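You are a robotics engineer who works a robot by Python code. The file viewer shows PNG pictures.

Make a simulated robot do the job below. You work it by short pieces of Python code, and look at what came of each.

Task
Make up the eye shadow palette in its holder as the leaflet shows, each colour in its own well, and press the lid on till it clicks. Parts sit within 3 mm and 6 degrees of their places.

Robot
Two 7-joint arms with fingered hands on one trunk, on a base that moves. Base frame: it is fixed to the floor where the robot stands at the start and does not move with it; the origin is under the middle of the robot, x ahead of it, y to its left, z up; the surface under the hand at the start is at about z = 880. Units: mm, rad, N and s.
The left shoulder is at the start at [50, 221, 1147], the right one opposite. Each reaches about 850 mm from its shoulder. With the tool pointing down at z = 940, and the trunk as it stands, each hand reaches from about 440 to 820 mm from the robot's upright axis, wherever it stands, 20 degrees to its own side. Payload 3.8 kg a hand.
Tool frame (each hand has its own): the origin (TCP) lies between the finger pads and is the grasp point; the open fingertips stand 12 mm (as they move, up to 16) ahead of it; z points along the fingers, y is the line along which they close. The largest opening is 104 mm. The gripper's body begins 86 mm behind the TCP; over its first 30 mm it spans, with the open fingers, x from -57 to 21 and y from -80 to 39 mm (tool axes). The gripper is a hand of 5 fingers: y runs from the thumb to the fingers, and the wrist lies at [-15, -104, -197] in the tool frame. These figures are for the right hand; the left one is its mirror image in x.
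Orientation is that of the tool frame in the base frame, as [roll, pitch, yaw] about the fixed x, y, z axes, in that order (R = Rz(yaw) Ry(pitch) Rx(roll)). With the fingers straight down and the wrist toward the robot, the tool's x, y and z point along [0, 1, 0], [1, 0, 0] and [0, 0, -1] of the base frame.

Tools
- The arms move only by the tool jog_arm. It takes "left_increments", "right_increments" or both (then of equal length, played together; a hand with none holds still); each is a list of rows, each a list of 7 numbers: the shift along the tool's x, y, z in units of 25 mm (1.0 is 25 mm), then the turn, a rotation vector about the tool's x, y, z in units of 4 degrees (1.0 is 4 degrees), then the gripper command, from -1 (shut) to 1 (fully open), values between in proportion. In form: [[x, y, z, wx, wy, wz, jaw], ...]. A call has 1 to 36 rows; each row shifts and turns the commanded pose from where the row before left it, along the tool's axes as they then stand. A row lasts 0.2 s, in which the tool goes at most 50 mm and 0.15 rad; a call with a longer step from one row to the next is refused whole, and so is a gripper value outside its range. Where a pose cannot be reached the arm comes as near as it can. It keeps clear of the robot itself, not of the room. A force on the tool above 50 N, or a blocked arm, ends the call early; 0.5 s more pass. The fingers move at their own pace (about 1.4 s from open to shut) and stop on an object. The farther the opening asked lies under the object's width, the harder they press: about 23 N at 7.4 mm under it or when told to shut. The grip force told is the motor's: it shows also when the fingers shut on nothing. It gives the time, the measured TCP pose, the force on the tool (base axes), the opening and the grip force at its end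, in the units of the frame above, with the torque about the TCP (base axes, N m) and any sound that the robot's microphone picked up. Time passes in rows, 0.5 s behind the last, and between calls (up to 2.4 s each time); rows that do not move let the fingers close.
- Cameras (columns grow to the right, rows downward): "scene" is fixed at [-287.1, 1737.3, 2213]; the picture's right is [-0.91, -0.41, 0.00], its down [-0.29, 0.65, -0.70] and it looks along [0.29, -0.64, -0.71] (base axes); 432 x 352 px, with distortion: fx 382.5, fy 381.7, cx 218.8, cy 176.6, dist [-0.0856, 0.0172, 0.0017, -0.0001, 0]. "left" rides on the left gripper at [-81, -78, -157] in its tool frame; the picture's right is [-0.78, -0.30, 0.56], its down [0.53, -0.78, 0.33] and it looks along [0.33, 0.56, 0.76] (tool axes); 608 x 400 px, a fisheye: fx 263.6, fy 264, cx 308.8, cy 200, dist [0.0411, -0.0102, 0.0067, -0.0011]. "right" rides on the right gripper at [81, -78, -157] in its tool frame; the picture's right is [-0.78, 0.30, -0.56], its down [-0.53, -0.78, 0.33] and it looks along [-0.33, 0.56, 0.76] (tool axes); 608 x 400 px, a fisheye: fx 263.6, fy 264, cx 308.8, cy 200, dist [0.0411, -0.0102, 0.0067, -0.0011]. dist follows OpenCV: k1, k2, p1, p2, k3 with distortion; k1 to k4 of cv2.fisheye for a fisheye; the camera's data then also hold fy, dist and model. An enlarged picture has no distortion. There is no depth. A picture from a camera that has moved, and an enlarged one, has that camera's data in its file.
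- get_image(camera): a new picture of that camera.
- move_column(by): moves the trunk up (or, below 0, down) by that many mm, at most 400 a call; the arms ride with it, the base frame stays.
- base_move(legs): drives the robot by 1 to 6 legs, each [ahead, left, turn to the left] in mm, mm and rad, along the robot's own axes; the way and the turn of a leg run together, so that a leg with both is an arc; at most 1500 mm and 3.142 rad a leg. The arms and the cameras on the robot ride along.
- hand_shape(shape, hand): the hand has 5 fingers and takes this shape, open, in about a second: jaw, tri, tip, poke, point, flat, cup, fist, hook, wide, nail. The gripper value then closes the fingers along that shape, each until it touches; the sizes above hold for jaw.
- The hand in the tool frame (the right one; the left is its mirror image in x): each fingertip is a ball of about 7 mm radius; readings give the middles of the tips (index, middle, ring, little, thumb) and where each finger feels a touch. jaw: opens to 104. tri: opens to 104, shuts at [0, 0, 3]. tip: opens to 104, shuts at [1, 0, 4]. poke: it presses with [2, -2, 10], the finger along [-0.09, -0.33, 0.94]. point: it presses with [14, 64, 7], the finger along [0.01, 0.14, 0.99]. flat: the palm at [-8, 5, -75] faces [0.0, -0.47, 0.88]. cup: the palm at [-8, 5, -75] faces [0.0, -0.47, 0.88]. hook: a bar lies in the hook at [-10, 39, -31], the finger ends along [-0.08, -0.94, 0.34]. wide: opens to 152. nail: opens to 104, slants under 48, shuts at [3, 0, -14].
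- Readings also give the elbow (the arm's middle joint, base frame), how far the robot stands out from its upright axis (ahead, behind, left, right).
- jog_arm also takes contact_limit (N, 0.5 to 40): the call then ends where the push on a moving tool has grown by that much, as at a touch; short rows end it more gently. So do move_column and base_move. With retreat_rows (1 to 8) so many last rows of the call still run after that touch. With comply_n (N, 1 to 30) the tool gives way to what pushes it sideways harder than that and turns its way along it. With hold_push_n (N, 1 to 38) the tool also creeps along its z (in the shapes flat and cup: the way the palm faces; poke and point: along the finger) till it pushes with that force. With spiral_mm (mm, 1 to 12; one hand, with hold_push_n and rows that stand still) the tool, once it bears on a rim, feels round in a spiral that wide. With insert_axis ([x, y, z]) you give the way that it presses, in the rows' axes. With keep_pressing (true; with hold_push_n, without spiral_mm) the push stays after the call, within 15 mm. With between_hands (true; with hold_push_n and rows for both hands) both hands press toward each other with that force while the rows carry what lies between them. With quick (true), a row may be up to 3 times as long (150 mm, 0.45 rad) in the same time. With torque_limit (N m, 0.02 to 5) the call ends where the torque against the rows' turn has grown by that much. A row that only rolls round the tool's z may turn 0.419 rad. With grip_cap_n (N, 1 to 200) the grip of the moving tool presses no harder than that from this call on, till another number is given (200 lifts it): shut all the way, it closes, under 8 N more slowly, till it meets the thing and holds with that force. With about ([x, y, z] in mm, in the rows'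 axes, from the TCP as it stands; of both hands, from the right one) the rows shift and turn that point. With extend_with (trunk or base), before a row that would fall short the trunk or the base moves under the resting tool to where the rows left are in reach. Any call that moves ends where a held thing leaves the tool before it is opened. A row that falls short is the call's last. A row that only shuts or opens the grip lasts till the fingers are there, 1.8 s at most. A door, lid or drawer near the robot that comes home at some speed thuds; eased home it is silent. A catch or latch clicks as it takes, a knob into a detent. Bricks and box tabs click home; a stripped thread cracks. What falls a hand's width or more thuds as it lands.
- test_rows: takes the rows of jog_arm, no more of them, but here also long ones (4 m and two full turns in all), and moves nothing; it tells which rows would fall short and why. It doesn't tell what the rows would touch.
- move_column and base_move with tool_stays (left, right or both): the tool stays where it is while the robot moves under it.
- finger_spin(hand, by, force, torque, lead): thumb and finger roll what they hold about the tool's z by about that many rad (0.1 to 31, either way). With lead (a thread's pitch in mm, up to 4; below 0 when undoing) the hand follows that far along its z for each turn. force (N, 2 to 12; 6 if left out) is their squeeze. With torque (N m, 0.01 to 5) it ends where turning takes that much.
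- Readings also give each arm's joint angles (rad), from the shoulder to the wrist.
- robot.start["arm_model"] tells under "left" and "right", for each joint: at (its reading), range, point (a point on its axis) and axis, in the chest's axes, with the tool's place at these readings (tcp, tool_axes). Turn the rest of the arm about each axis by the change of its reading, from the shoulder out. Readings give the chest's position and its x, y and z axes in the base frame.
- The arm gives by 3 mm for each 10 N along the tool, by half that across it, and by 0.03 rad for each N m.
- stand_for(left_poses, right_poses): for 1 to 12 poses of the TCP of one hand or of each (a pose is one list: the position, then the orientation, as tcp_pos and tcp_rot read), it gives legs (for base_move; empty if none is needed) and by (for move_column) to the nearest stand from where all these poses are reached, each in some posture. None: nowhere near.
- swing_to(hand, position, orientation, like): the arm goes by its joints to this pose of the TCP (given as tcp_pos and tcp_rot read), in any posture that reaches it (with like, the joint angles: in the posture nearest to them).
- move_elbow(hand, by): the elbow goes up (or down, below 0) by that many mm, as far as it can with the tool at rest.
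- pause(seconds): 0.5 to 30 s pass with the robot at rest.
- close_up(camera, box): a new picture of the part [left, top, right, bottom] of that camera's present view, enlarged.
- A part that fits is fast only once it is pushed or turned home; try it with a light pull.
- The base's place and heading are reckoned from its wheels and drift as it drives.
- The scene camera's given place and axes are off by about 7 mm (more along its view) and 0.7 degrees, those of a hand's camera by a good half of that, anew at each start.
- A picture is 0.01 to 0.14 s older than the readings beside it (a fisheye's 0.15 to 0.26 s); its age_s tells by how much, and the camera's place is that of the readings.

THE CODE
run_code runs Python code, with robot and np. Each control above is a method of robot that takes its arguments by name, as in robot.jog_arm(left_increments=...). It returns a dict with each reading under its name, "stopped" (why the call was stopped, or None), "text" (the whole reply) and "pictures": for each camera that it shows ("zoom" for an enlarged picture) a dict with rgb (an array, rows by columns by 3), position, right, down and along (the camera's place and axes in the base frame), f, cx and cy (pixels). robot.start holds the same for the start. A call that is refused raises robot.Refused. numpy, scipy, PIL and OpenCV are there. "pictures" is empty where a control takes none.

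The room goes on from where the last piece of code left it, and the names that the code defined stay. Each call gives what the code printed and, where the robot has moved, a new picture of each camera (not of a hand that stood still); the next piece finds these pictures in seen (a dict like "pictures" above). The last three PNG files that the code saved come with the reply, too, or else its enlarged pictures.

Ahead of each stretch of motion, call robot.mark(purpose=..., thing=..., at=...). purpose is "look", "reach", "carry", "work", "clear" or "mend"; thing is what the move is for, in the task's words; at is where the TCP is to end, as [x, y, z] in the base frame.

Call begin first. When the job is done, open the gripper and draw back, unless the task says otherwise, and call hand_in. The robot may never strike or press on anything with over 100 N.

Request:
begin()

```text
The code runs in /workdir/runs/start0.
time: 0.0
left_tcp_pos: [407.3, 235.0, 1193.6]
left_tcp_rot: [-3.141, 0.001, 1.571]
left_ft_force: [-0.2, 0.3, -0.9]
left_moment: [-0.01, -0.02, -0.01]
left_gripper_width: 103.7
left_grip_force: 0.0
left_shape: jaw
left_fingertips: [[-5.8, 58.0, 2.7], [10.9, 59.4, 3.8], [28.5, 60.8, 0.2], [43.0, 57.2, -18.9], [-0.3, -59.1, 2.0]]
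left_joint angles: [1.62, 1.035, -0.597, 2.135, 1.419, -2.011, 0.888]
left_elbow: [209.6, 463.4, 1156.4]
right_tcp_pos: [556.0, -91.1, 1113.5]
right_tcp_rot: [-3.141, 0.001, 1.571]
right_ft_force: [0.2, 0.1, 0.8]
right_moment: [0.02, 0.0, 0.05]
right_gripper_width: 103.6
right_grip_force: 0.0
right_shape: jaw
right_fingertips: [[5.2, 58.3, 2.8], [-11.3, 58.5, 3.6], [-28.4, 59.4, 0.5], [-42.3, 56.9, -18.4], [0.0, -59.3, 2.0]]
right_joint angles: [1.686, 0.578, -1.061, 1.73, -2.105, 1.738, -2.18]
right_elbow: [310.9, -358.0, 1152.5]
trunk travel left (down, up): [-225.0, 231.0]
robot x, y, heading: [2.1, 0.4, 0.001]
stands out: [632.0, 316.0, 543.0, 435.0]
chest position: [10.9, 0.1, 1152.2]
chest axes: [[0.99, 0.0, -0.1411], [0.0, 1.0, 0.0], [0.1411, 0.0, 0.99]]
at 0 s; pictures: scene, right, left
```

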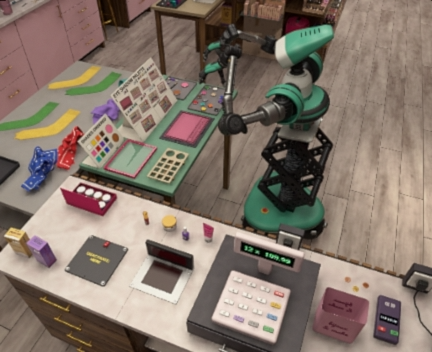

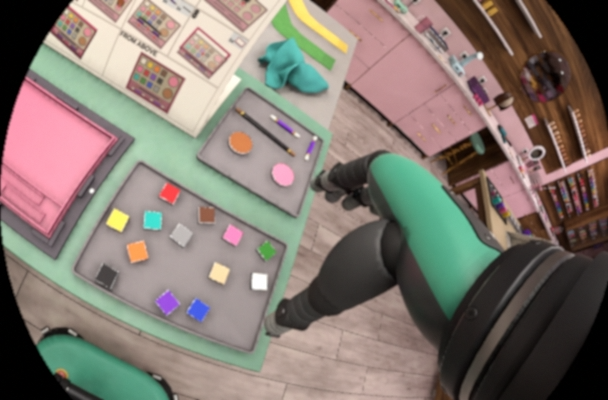

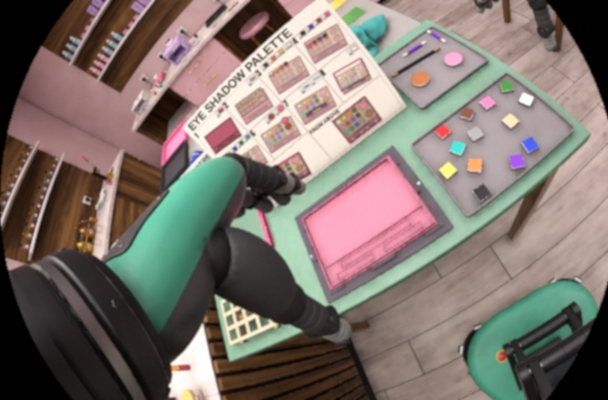

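```python
print(robot.start.keys())
for k,v in robot.start['pictures'].items():
    print(k,{a:(b if a!='rgb' else b.shape) for a,b in v.items()})
r=robot.close_up(camera='scene',box=[70,50,230,200])
r=robot.close_up(camera='left',box=[180,0,420,200])
r=robot.close_up(camera='right',box=[30,0,290,140])
print(r['text'])
print({a:(b if a!='rgb' else b.shape) for a,b in r['pictures']['zoom'].items()})
```

```text
dict_keys(['stopped', 'text', 'time', 'left_tcp_pos', 'left_tcp_rot', 'left_ft_force', 'left_moment', 'left_gripper_width', 'left_grip_force', 'left_shape', 'left_fingertips', 'left_joint angles', 'left_elbow', 'right_tcp_pos', 'right_tcp_rot', 'right_ft_force', 'right_moment', 'right_gripper_width', 'right_grip_force', 'right_shape', 'right_fingertips', 'right_joint angles', 'right_elbow', 'trunk travel left (down, up)', 'robot x, y, heading', 'stands out', 'chest position', 'chest axes', 'pictures', 'arm_model'])
scene {'position': array([-287.1, 1737.3, 2213. ]), 'right': array([-0.9115, -0.4112,  0.    ]), 'down': array([-0.2937,  0.651 , -0.6999]), 'along': array([ 0.2878, -0.638 , -0.7142]), 'f': 382.5, 'cx': 218.8, 'cy': 176.6, 'fy': 381.7, 'dist': array([-0.0856,  0.0172,  0.0017, -0.0001,  0.    ]), 'model': 'radial', 'age_s': 0.028, 'rgb': (352, 432, 3)}
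right {'position': array([ 478.2,  -10. , 1269.8]), 'right': array([ 0.2957, -0.7764,  0.5566]), 'down': array([-0.7776, -0.5341, -0.3318]), 'along': array([ 0.5549, -0.3346, -0.7616]), 'f': 263.6, 'cx': 308.8, 'cy': 200.0, 'fy': 264.0, 'dist': array([ 0.0411, -0.0102,  0.0067, -0.0011]), 'model': 'fisheye', 'age_s': 0.196, 'rgb': (400, 608, 3)}
left {'position': array([ 331. ,  155.2, 1352.1]), 'right': array([-0.2949, -0.7774, -0.5556]), 'down': array([-0.7773,  0.5334, -0.3336]), 'along': array([ 0.5556,  0.3335, -0.7616]), 'f': 263.6, 'cx': 308.8, 'cy': 200.0, 'fy': 264.0, 'dist': array([ 0.0411, -0.0102,  0.0067, -0.0011]), 'model': 'fisheye', 'age_s': 0.237, 'rgb': (400, 608, 3)}
1.11 times; it has an f, cx and cy of its own
{'position': array([ 478.2,  -10. , 1269.8]), 'right': array([ 0.2957, -0.7764,  0.5566]), 'down': array([-0.7776, -0.5341, -0.3318]), 'along': array([ 0.5549, -0.3346, -0.7616]), 'f': 293.4, 'cx': 629.1, 'cy': 629.1, 'age_s': 0.196, 'rgb': (608, 608, 3)}
at 0 s; pictures: 002_zoom.png, 003_zoom.png, 004_zoom.png
```

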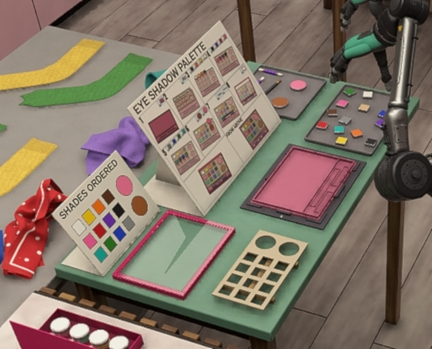

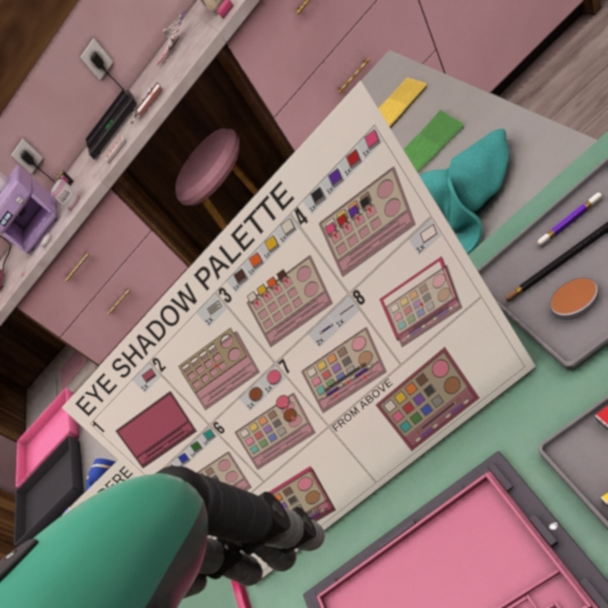

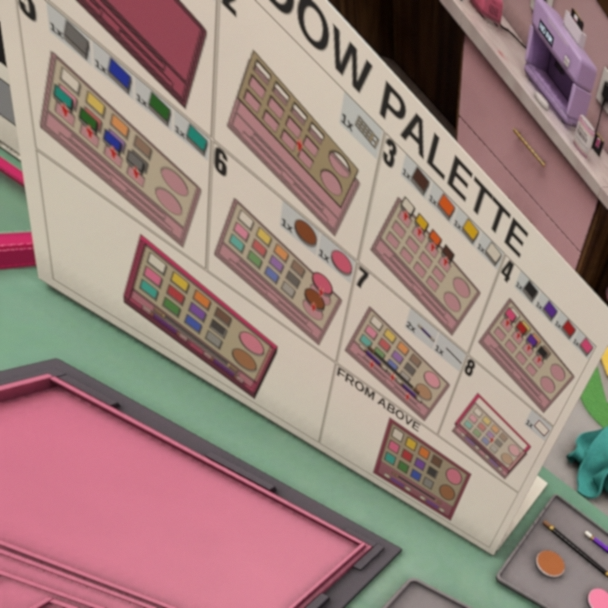

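```python
import cv2, pickle
from PIL import Image
from scipy.spatial.transform import Rotation as Rot
np.set_printoptions(precision=2,suppress=True,linewidth=160)
Z={}
def zoom(cam,box,name=None):
    r=robot.close_up(camera=cam,box=[int(b) for b in box])
    p=r['pictures']['zoom']
    if name: Z[name]=p
    return p
def save(img,name):
    Image.fromarray(np.asarray(img).astype(np.uint8)).save(name)
def proj(p,P):
    P=np.asarray(P,float)
    d=P-p['position']
    x=d@p['right'];y=d@p['down'];z=d@p['along']
    m=p.get('model')
    if m=='fisheye':
        r=np.hypot(x,y);th=np.arctan2(r,z);k=p['dist']
        td=th*(1+k[0]*th**2+k[1]*th**4+k[2]*th**6+k[3]*th**8)
        s=td/np.maximum(r,1e-9)
        return np.stack([p['f']*x*s+p['cx'],p['fy']*y*s+p['cy']],-1)
    x=x/z;y=y/z
    if m=='radial':
        k=p['dist'];r2=x*x+y*y
        s=1+k[0]*r2+k[1]*r2**2+k[4]*r2**3
        x,y=x*s+2*k[2]*x*y+k[3]*(r2+2*x*x), y*s+k[2]*(r2+2*y*y)+2*k[3]*x*y
    return np.stack([p['f']*x+p['cx'],p.get('fy',p['f'])*y+p['cy']],-1)
def ray(p,uv):
    uv=np.asarray(uv,float)
    x=(uv[...,0]-p['cx'])/p['f'];y=(uv[...,1]-p['cy'])/p.get('fy',p['f'])
    m=p.get('model')
    if m=='fisheye':
        td=np.hypot(x,y);th=td.copy();k=p['dist']
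        for i in range(20):
            th=td/(1+k[0]*th**2+k[1]*th**4+k[2]*th**6+k[3]*th**8)
        s=np.sin(th)/np.maximum(td,1e-9)
        v=np.stack([x*s,y*s,np.cos(th)],-1)
    else:
        if m=='radial':
            k=p['dist'];x0,y0=x.copy(),y.copy()
            for i in range(20):
                r2=x*x+y*y;s=1+k[0]*r2+k[1]*r2**2+k[4]*r2**3
                x,y=(x0-(2*k[2]*x*y+k[3]*(r2+2*x*x)))/s,(y0-(k[2]*(r2+2*y*y)+2*k[3]*x*y))/s
        v=np.stack([x,y,np.ones_like(x)],-1)
    d=v@np.array([p['right'],p['down'],p['along']])
    return d/np.linalg.norm(d,axis=-1,keepdims=True)
def onz(p,uv,z):
    d=ray(p,uv);t=(z-p['position'][2])/d[...,2]
    return p['position']+d*t[...,None]
def tri(obs):
    A=np.zeros((3,3));b=np.zeros(3)
    for p,uv in obs:
        d=ray(p,uv);M=np.eye(3)-np.outer(d,d);A+=M;b+=M@p['position']
    X=np.linalg.solve(A,b)
    return X,[np.linalg.norm(np.cross(X-p['position'],ray(p,uv))) for p,uv in obs]
a=zoom('scene',[75,112,130,167],'s_card')
b=zoom('scene',[105,135,195,205],'s_lid')
c=zoom('scene',[155,75,230,150],'s_case')
print(a['rgb'].shape,a['f'],a['cx'],a['cy'],a['along'])
save(cv2.resize(a['rgb'],None,fx=2,fy=2,interpolation=cv2.INTER_CUBIC),'a.png')
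save(cv2.resize(b['rgb'],None,fx=2,fy=2,interpolation=cv2.INTER_CUBIC),'b.png')
save(cv2.resize(c['rgb'],None,fx=2,fy=2,interpolation=cv2.INTER_CUBIC),'c.png')
```

```text
(349, 432, 3) 2380.8 947.8 409.7 [ 0.29 -0.64 -0.71]
at 0 s; pictures: a.png, b.png, c.png
```

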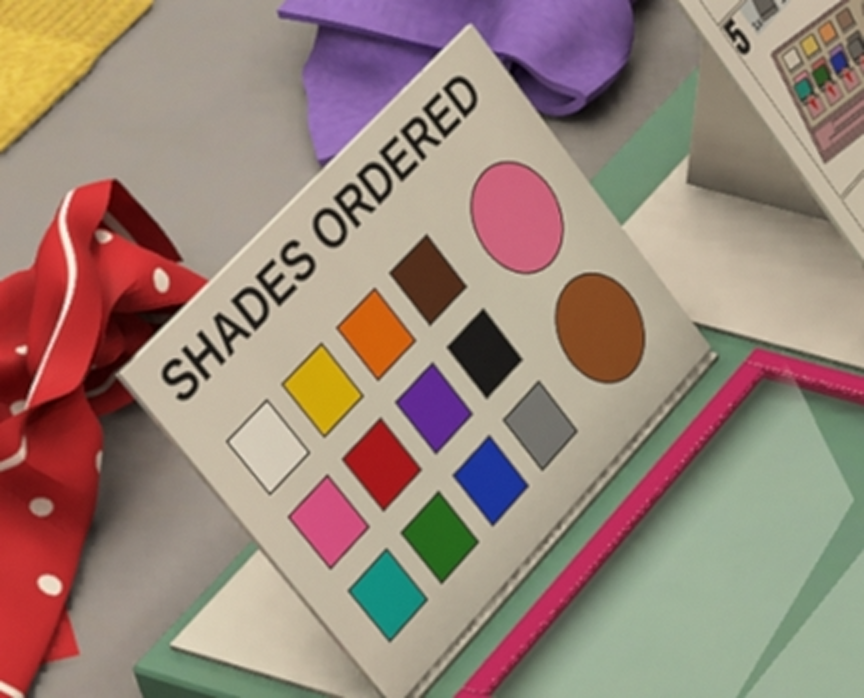

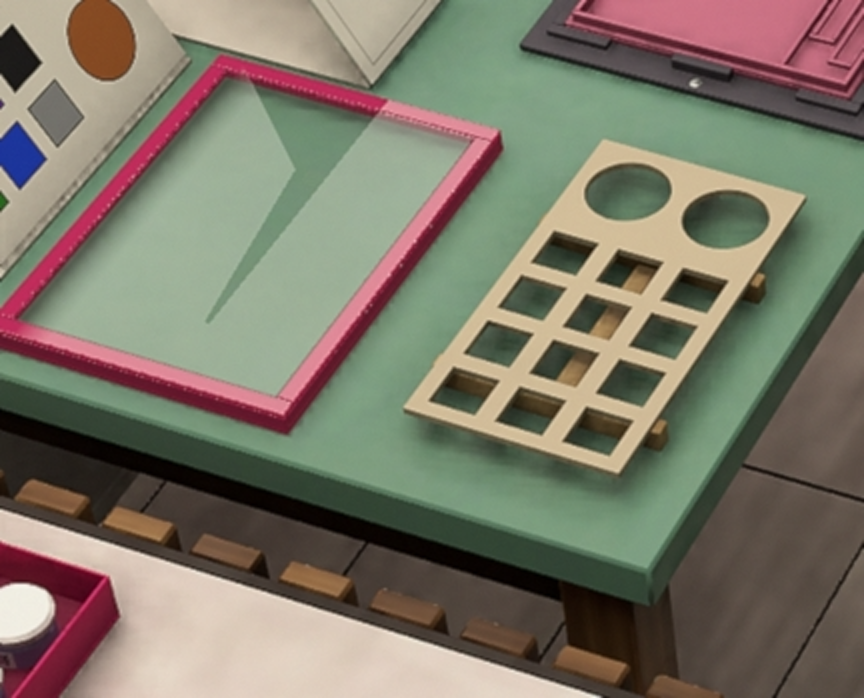

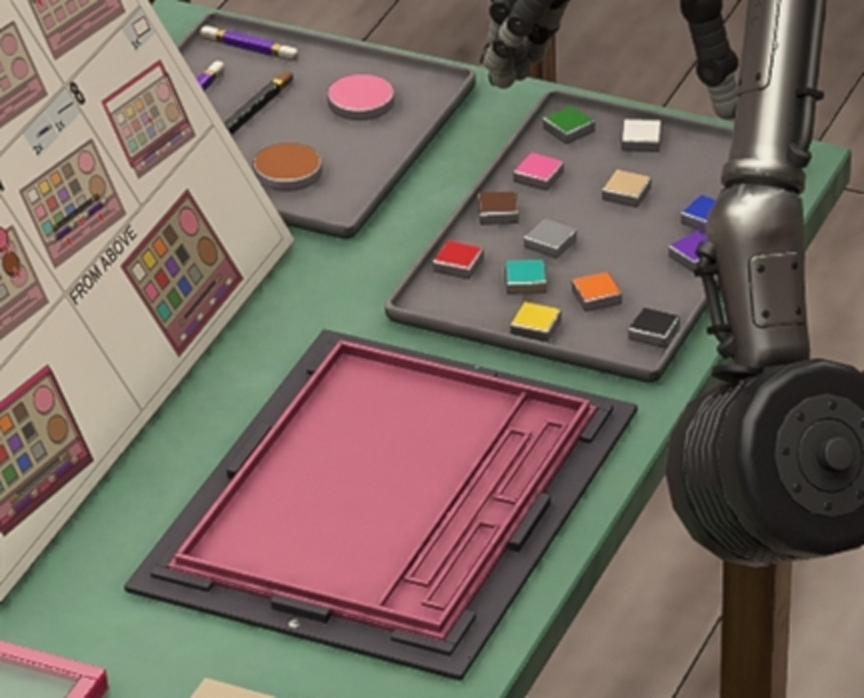

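```python
a=zoom('right',[110,35,200,125],'r_above')
b=zoom('right',[165,15,245,95],'r_8')
c=zoom('right',[120,0,190,60],'r_7')
save(a['rgb'],'a.png');save(b['rgb'],'b.png');save(c['rgb'],'c.png')
for p in (a,b,c): print(p['f'],p['cx'],p['cy'],p['rgb'].shape)
```

```text
969.9 1040.2 883.8 (608, 608, 3)
1217.3 899.2 1125.4 (608, 608, 3)
1095.6 1186.0 1271.2 (608, 608, 3)
at 0 s; pictures: a.png, b.png, c.png
```

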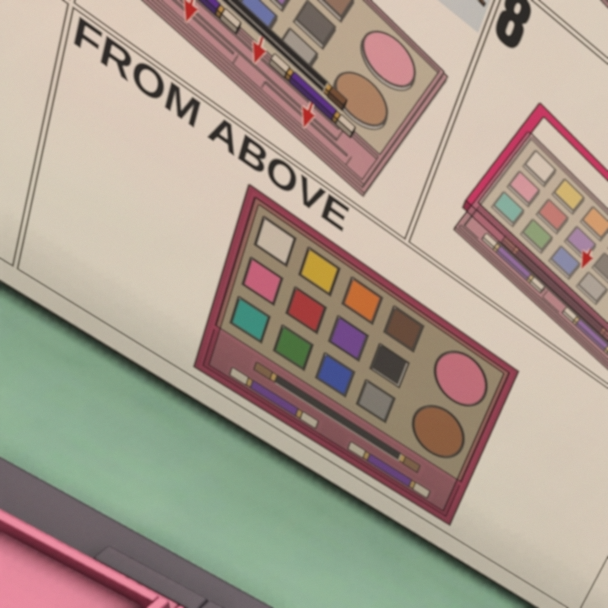

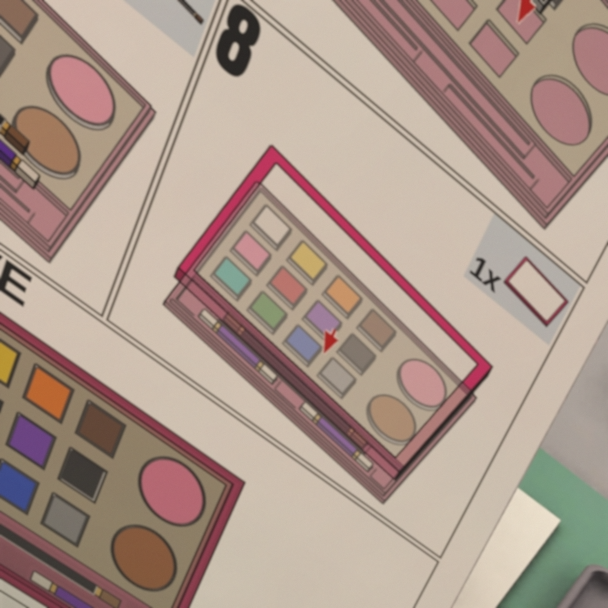

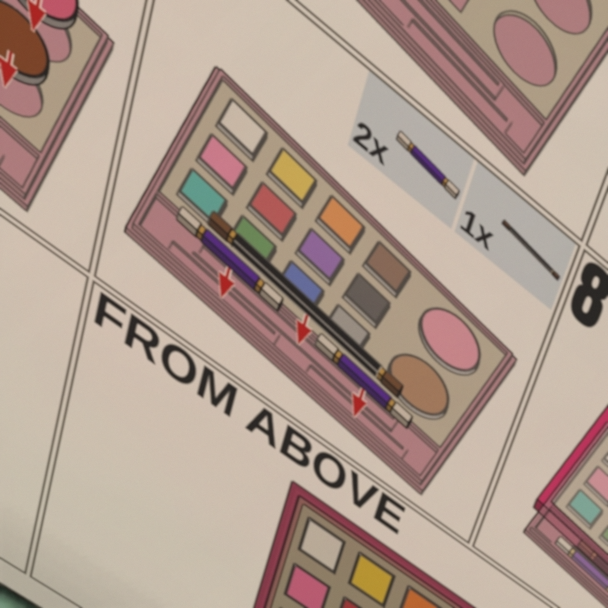

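```python
a=zoom('left',[325,85,395,155],'l_above')
b=zoom('left',[280,60,350,130],'l_7')
c=zoom('left',[195,70,295,170],'l_12')
save(a['rgb'],'a.png');save(b['rgb'],'b.png');save(c['rgb'],'c.png')
for p in (a,b,c): print(p['f'],p['cx'],p['cy'],p['rgb'].shape)
```

```text
1989.0 -114.8 950.2 (608, 608, 3)
1944.1 253.1 1134.4 (608, 608, 3)
1348.1 673.4 761.9 (608, 608, 3)
at 0 s; pictures: a.png, b.png, c.png
```

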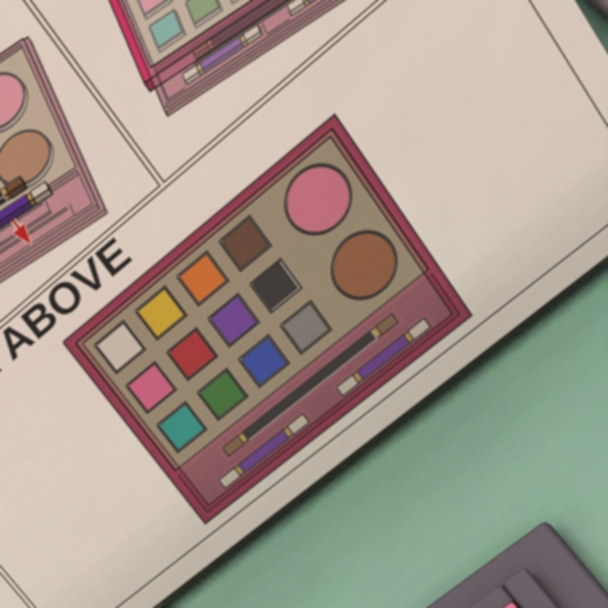

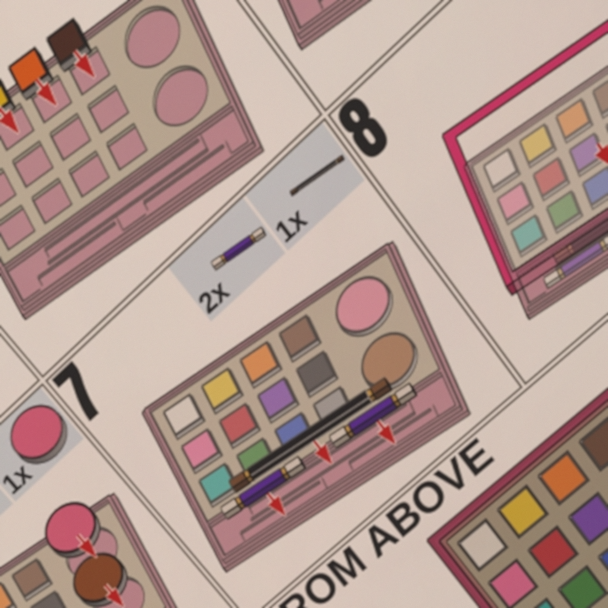

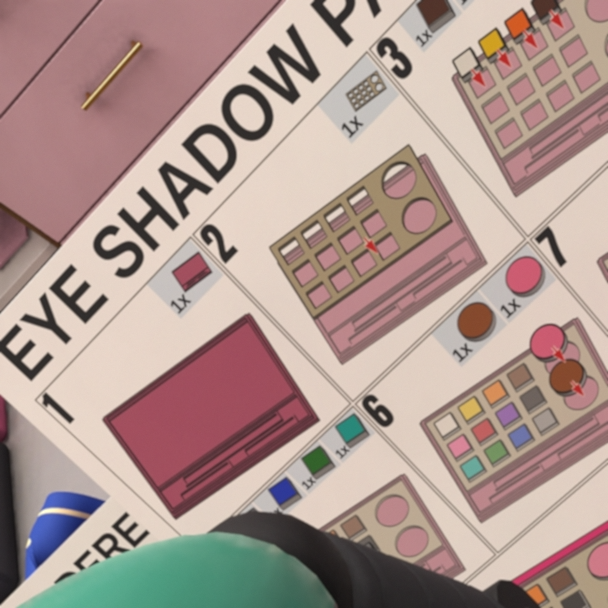

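```python
BASE={k:v for k,v in robot.start['pictures'].items()}
def cur(cam):
    return robot.get_image(camera=cam)['pictures'][cam]
def grab(cam,pts,tile=90,base=None,pad=4):
    """zoom tiles covering world pts"""
    base=base or cur(cam)
    uv=proj(base,pts)
    H,W=base['rgb'].shape[:2]
    lo=np.maximum(uv.min(0)-pad,0);hi=np.minimum(uv.max(0)+pad,[W,H])
    n=np.maximum(np.ceil((hi-lo)/tile),1).astype(int)
    out=[]
    for i in range(n[0]):
        for j in range(n[1]):
            a=lo+(hi-lo)*[i/n[0],j/n[1]];b=lo+(hi-lo)*[(i+1)/n[0],(j+1)/n[1]]
            inside=((uv>=a-6)&(uv<=b+6)).all(1).any()
            if not inside: continue
            box=[max(a[0]-3,0),max(a[1]-3,0),min(b[0]+3,W),min(b[1]+3,H)]
            try: out.append(zoom(cam,box))
            except robot.Refused as e: print('ref',e)
    return [base]+out
def gridpts(x0,x1,y0,y1,z,n=15):
    X,Y=np.meshgrid(np.linspace(x0,x1,n),np.linspace(y0,y1,n))
    return np.stack([X.ravel(),Y.ravel(),np.full(X.size,z)],-1)
def ortho(tiles,x0,x1,y0,y1,z,s=2.0,fix=None):
    # image: up=+x, left=+y ; s px per mm
    h=int((x1-x0)*s);w=int((y1-y0)*s)
    X=x1-(np.arange(h))/s;Y=y1-(np.arange(w))/s
    P=np.stack([np.repeat(X[:,None],w,1),np.repeat(Y[None,:],h,0),np.full((h,w),float(z))],-1)
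    out=np.zeros((h,w,3),np.uint8);best=np.zeros((h,w))
    for t in tiles:
        if fix: t=fix(t)
        uv=proj(t,P).astype(np.float32)
        H,W=t['rgb'].shape[:2]
        m=np.minimum(np.minimum(uv[...,0],W-1-uv[...,0]),np.minimum(uv[...,1],H-1-uv[...,1]))
        front=((P-t['position'])@t['along'])>0
        sc=np.where((m>0.5)&front,(1e-3 if t.get('model') else 1+m),0)
        im=cv2.remap(t['rgb'],uv[...,0],uv[...,1],cv2.INTER_CUBIC)
        k=sc>best
        out[k]=im[k];best[k]=sc[k]
    return out
def ticks(im,x0,x1,y0,y1,s,step=20):
    im=im.copy()
    for x in np.arange(np.ceil(x0/step)*step,x1,step):
        r=int(round((x1-x)*s));cv2.line(im,(0,r),(8,r),(255,255,0),1);cv2.putText(im,str(int(x)),(10,r+4),0,0.35,(255,255,0),1)
    for y in np.arange(np.ceil(y0/step)*step,y1,step):
        c=int(round((y1-y)*s));cv2.line(im,(c,0),(c,8),(255,255,0),1);cv2.putText(im,str(int(y)),(c-10,20),0,0.35,(255,255,0),1)
    return im
R0=(380,820,-250,600)
T0={}
for cam in ('scene','left','right'):
    T0[cam]=grab(cam,gridpts(*R0,880,25),tile=(60 if cam=='scene' else 95),base=BASE[cam])
    print(cam,len(T0[cam]))
for cam,n in zip(('scene','left','right'),'abc'):
    save(ticks(ortho(T0[cam],*R0,880,1.6),*R0,1.6,50),n+'.png')
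```

```text
scene 7
left 15
right 20
at 0 s; pictures: a.png, b.png, c.png
```

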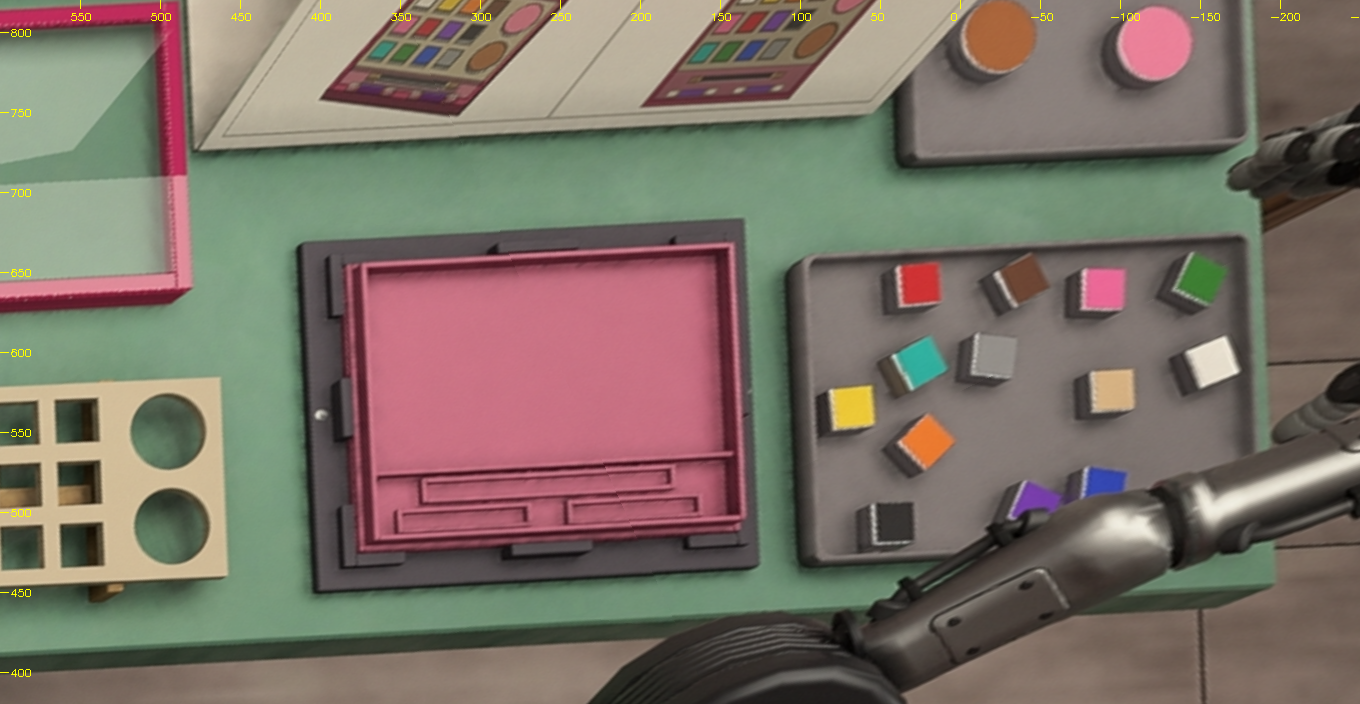

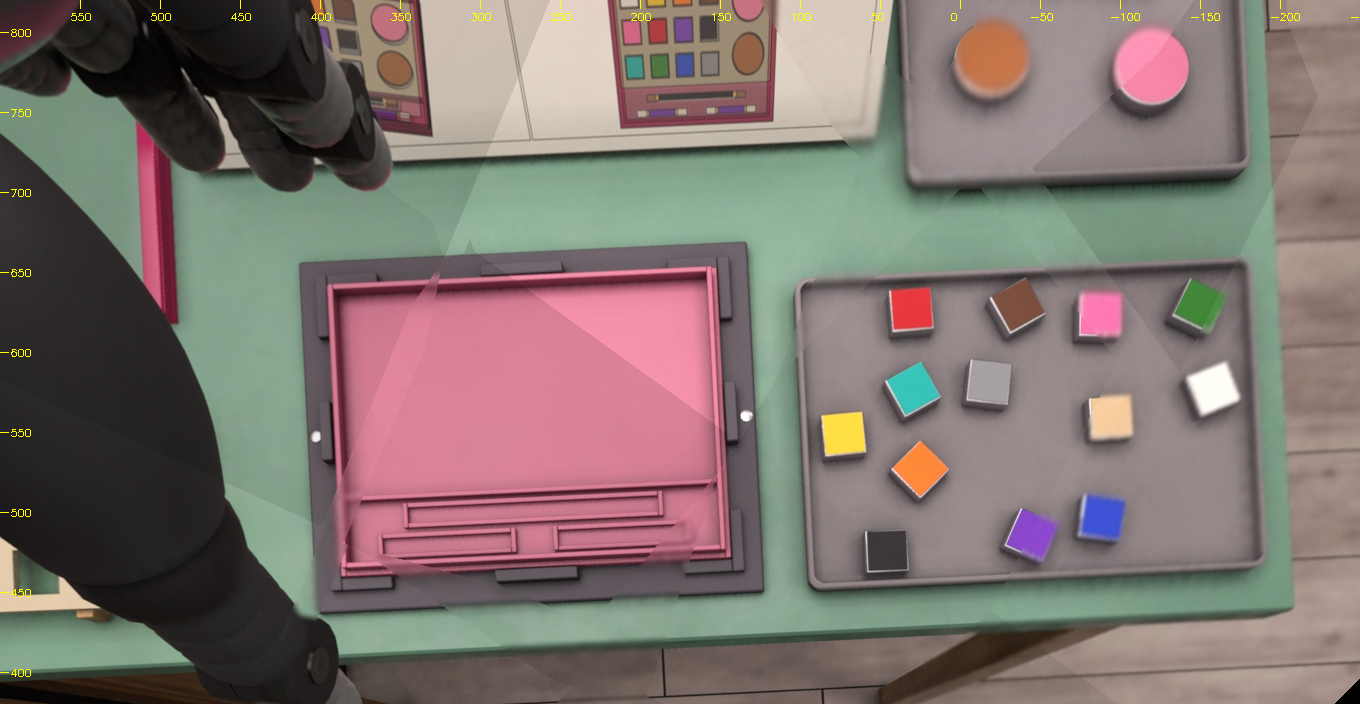

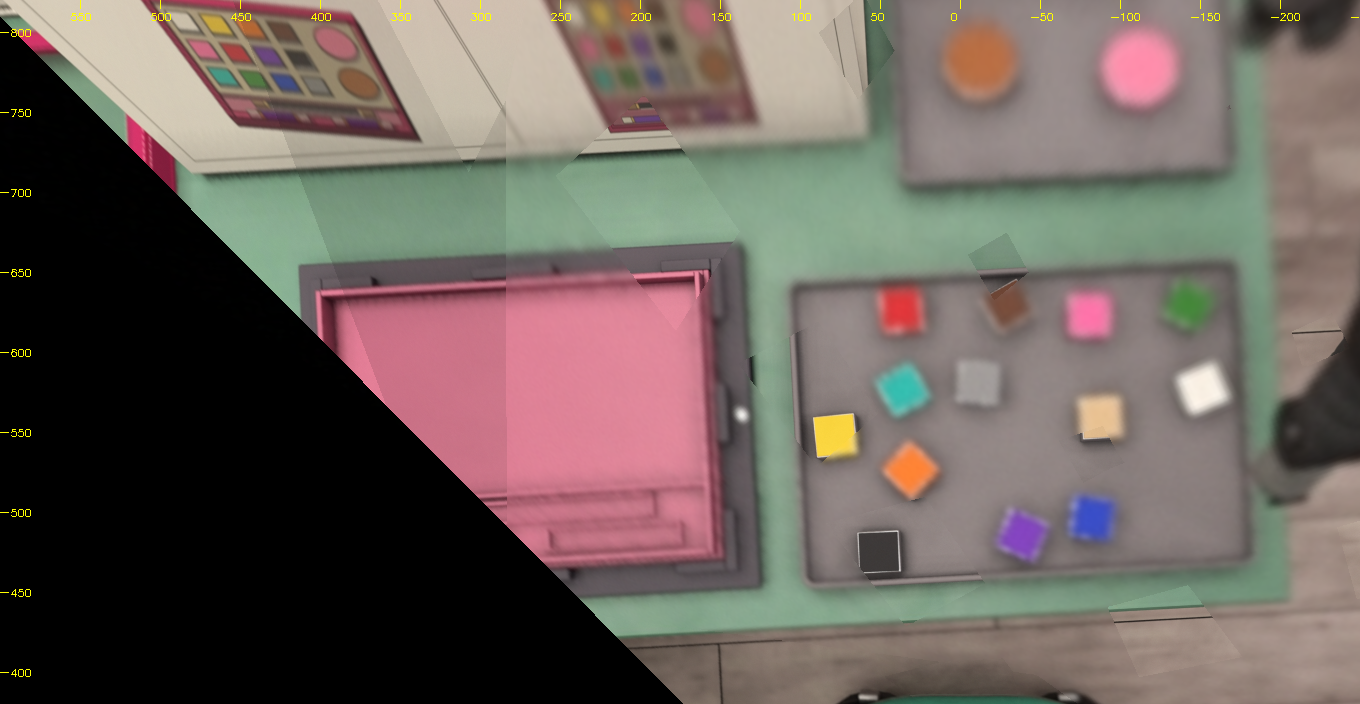

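```python
def ortho(tiles,x0,x1,y0,y1,z,s=2.0,fix=None):
    h=int((x1-x0)*s);w=int((y1-y0)*s)
    X=x1-(np.arange(h))/s;Y=y1-(np.arange(w))/s
    P=np.stack([np.repeat(X[:,None],w,1),np.repeat(Y[None,:],h,0),np.full((h,w),float(z))],-1)
    out=np.zeros((h,w,3),np.uint8);best=np.zeros((h,w))
    for t in tiles:
        if fix: t=fix(t)
        uv=proj(t,P).astype(np.float32)
        H,W=t['rgb'].shape[:2]
        m=np.minimum(np.minimum(uv[...,0],W-1-uv[...,0]),np.minimum(uv[...,1],H-1-uv[...,1]))
        front=((P-t['position'])@t['along'])>0
        sc=np.where((m>0.5)&front,(1e-3 if t.get('model') else t['f']*(1+m/3000)),0)
        if not (sc>best).any(): continue
        im=cv2.remap(t['rgb'],uv[...,0],uv[...,1],cv2.INTER_CUBIC)
        k=sc>best
        out[k]=im[k];best[k]=sc[k]
    return out
R1=(380,920,420,820)
Ts=grab('scene',gridpts(*R1,880,25),tile=50,base=BASE['scene'])
save(ticks(ortho(Ts,*R1,880,2),*R1,2,50),'a.png')
b=zoom('scene',[108,138,160,180],'s_lid')
c=zoom('scene',[145,145,192,185],'s_ins')
save(cv2.resize(b['rgb'],None,fx=2.5,fy=2.5,interpolation=cv2.INTER_CUBIC),'b.png')
save(cv2.resize(c['rgb'],None,fx=2.5,fy=2.5,interpolation=cv2.INTER_CUBIC),'c.png')
```

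```text
at 0 s; pictures: a.png, b.png, c.png
```

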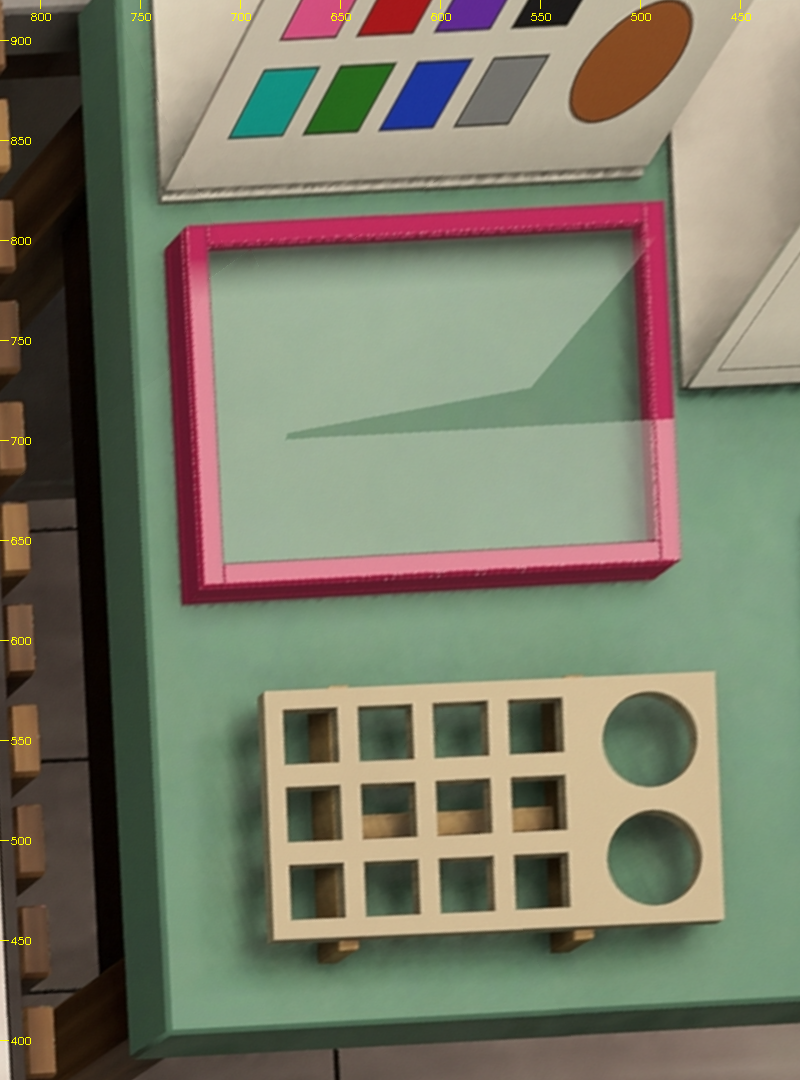

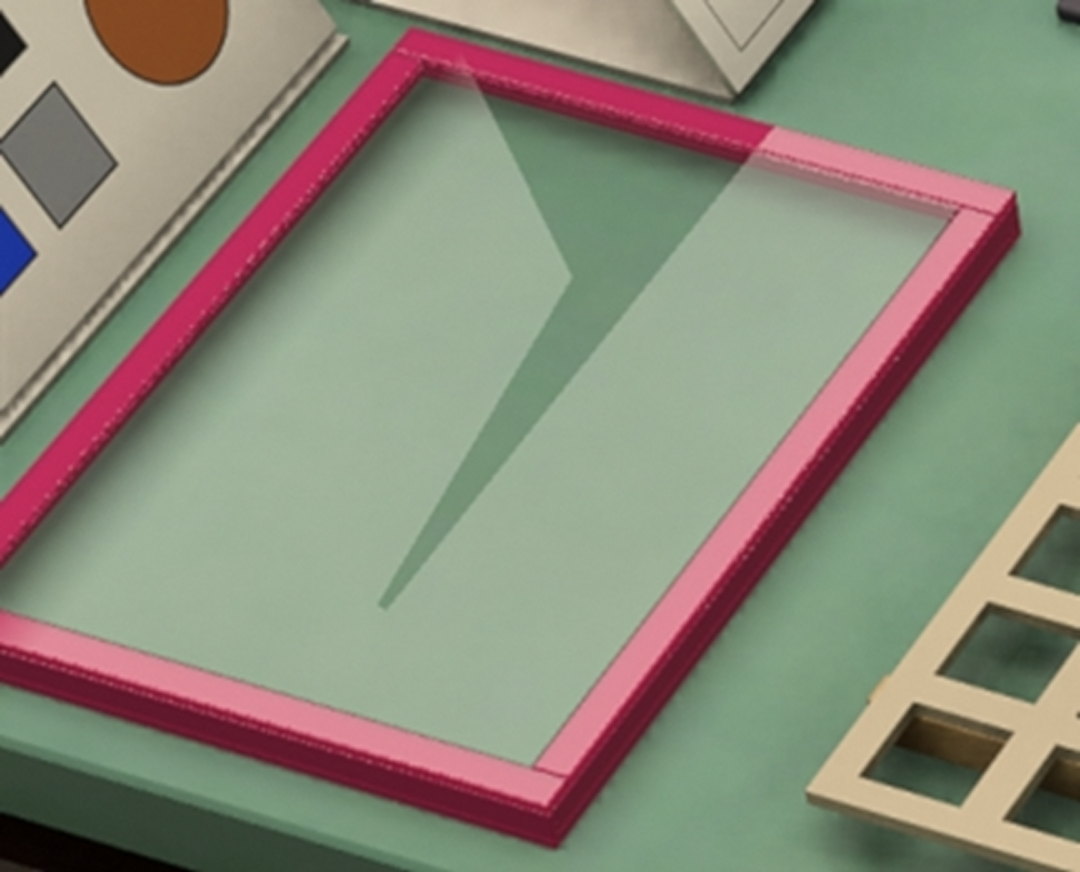

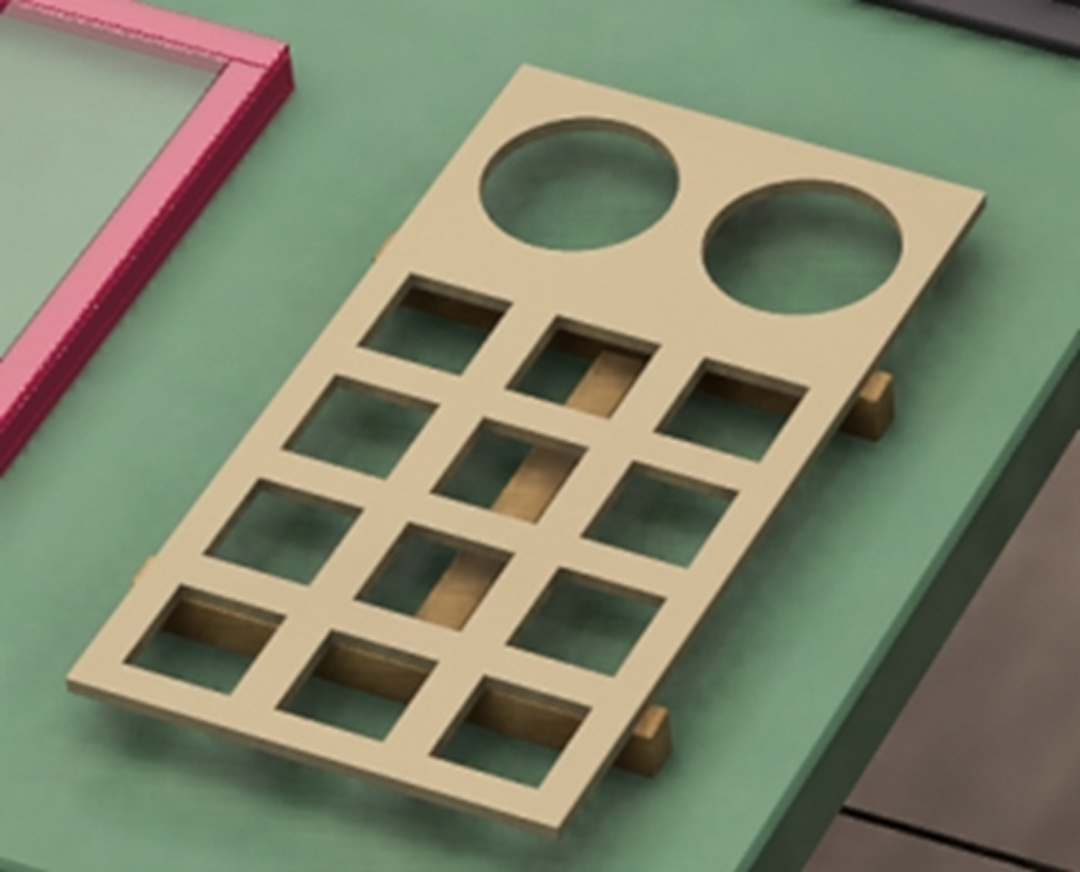

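```python
R2=(425,680,115,420)
TL_case=grab('left',gridpts(*R2,885,25),tile=60,base=BASE['left'])
save(ticks(ortho(TL_case,*R2,885,4),*R2,4,20),'a.png')
R3=(440,670,-200,115)
TR_pans=grab('right',gridpts(*R3,888,25),tile=60,base=BASE['right'])
save(ticks(ortho(TR_pans,*R3,888,4),*R3,4,20),'b.png')
R4=(690,980,-200,70)
TR_tray2=grab('right',gridpts(*R4,888,25),tile=50,base=BASE['right'])
save(ticks(ortho(TR_tray2,*R4,888,4),*R4,4,20),'c.png')
```

```text
at 0 s; pictures: a.png, b.png, c.png
```

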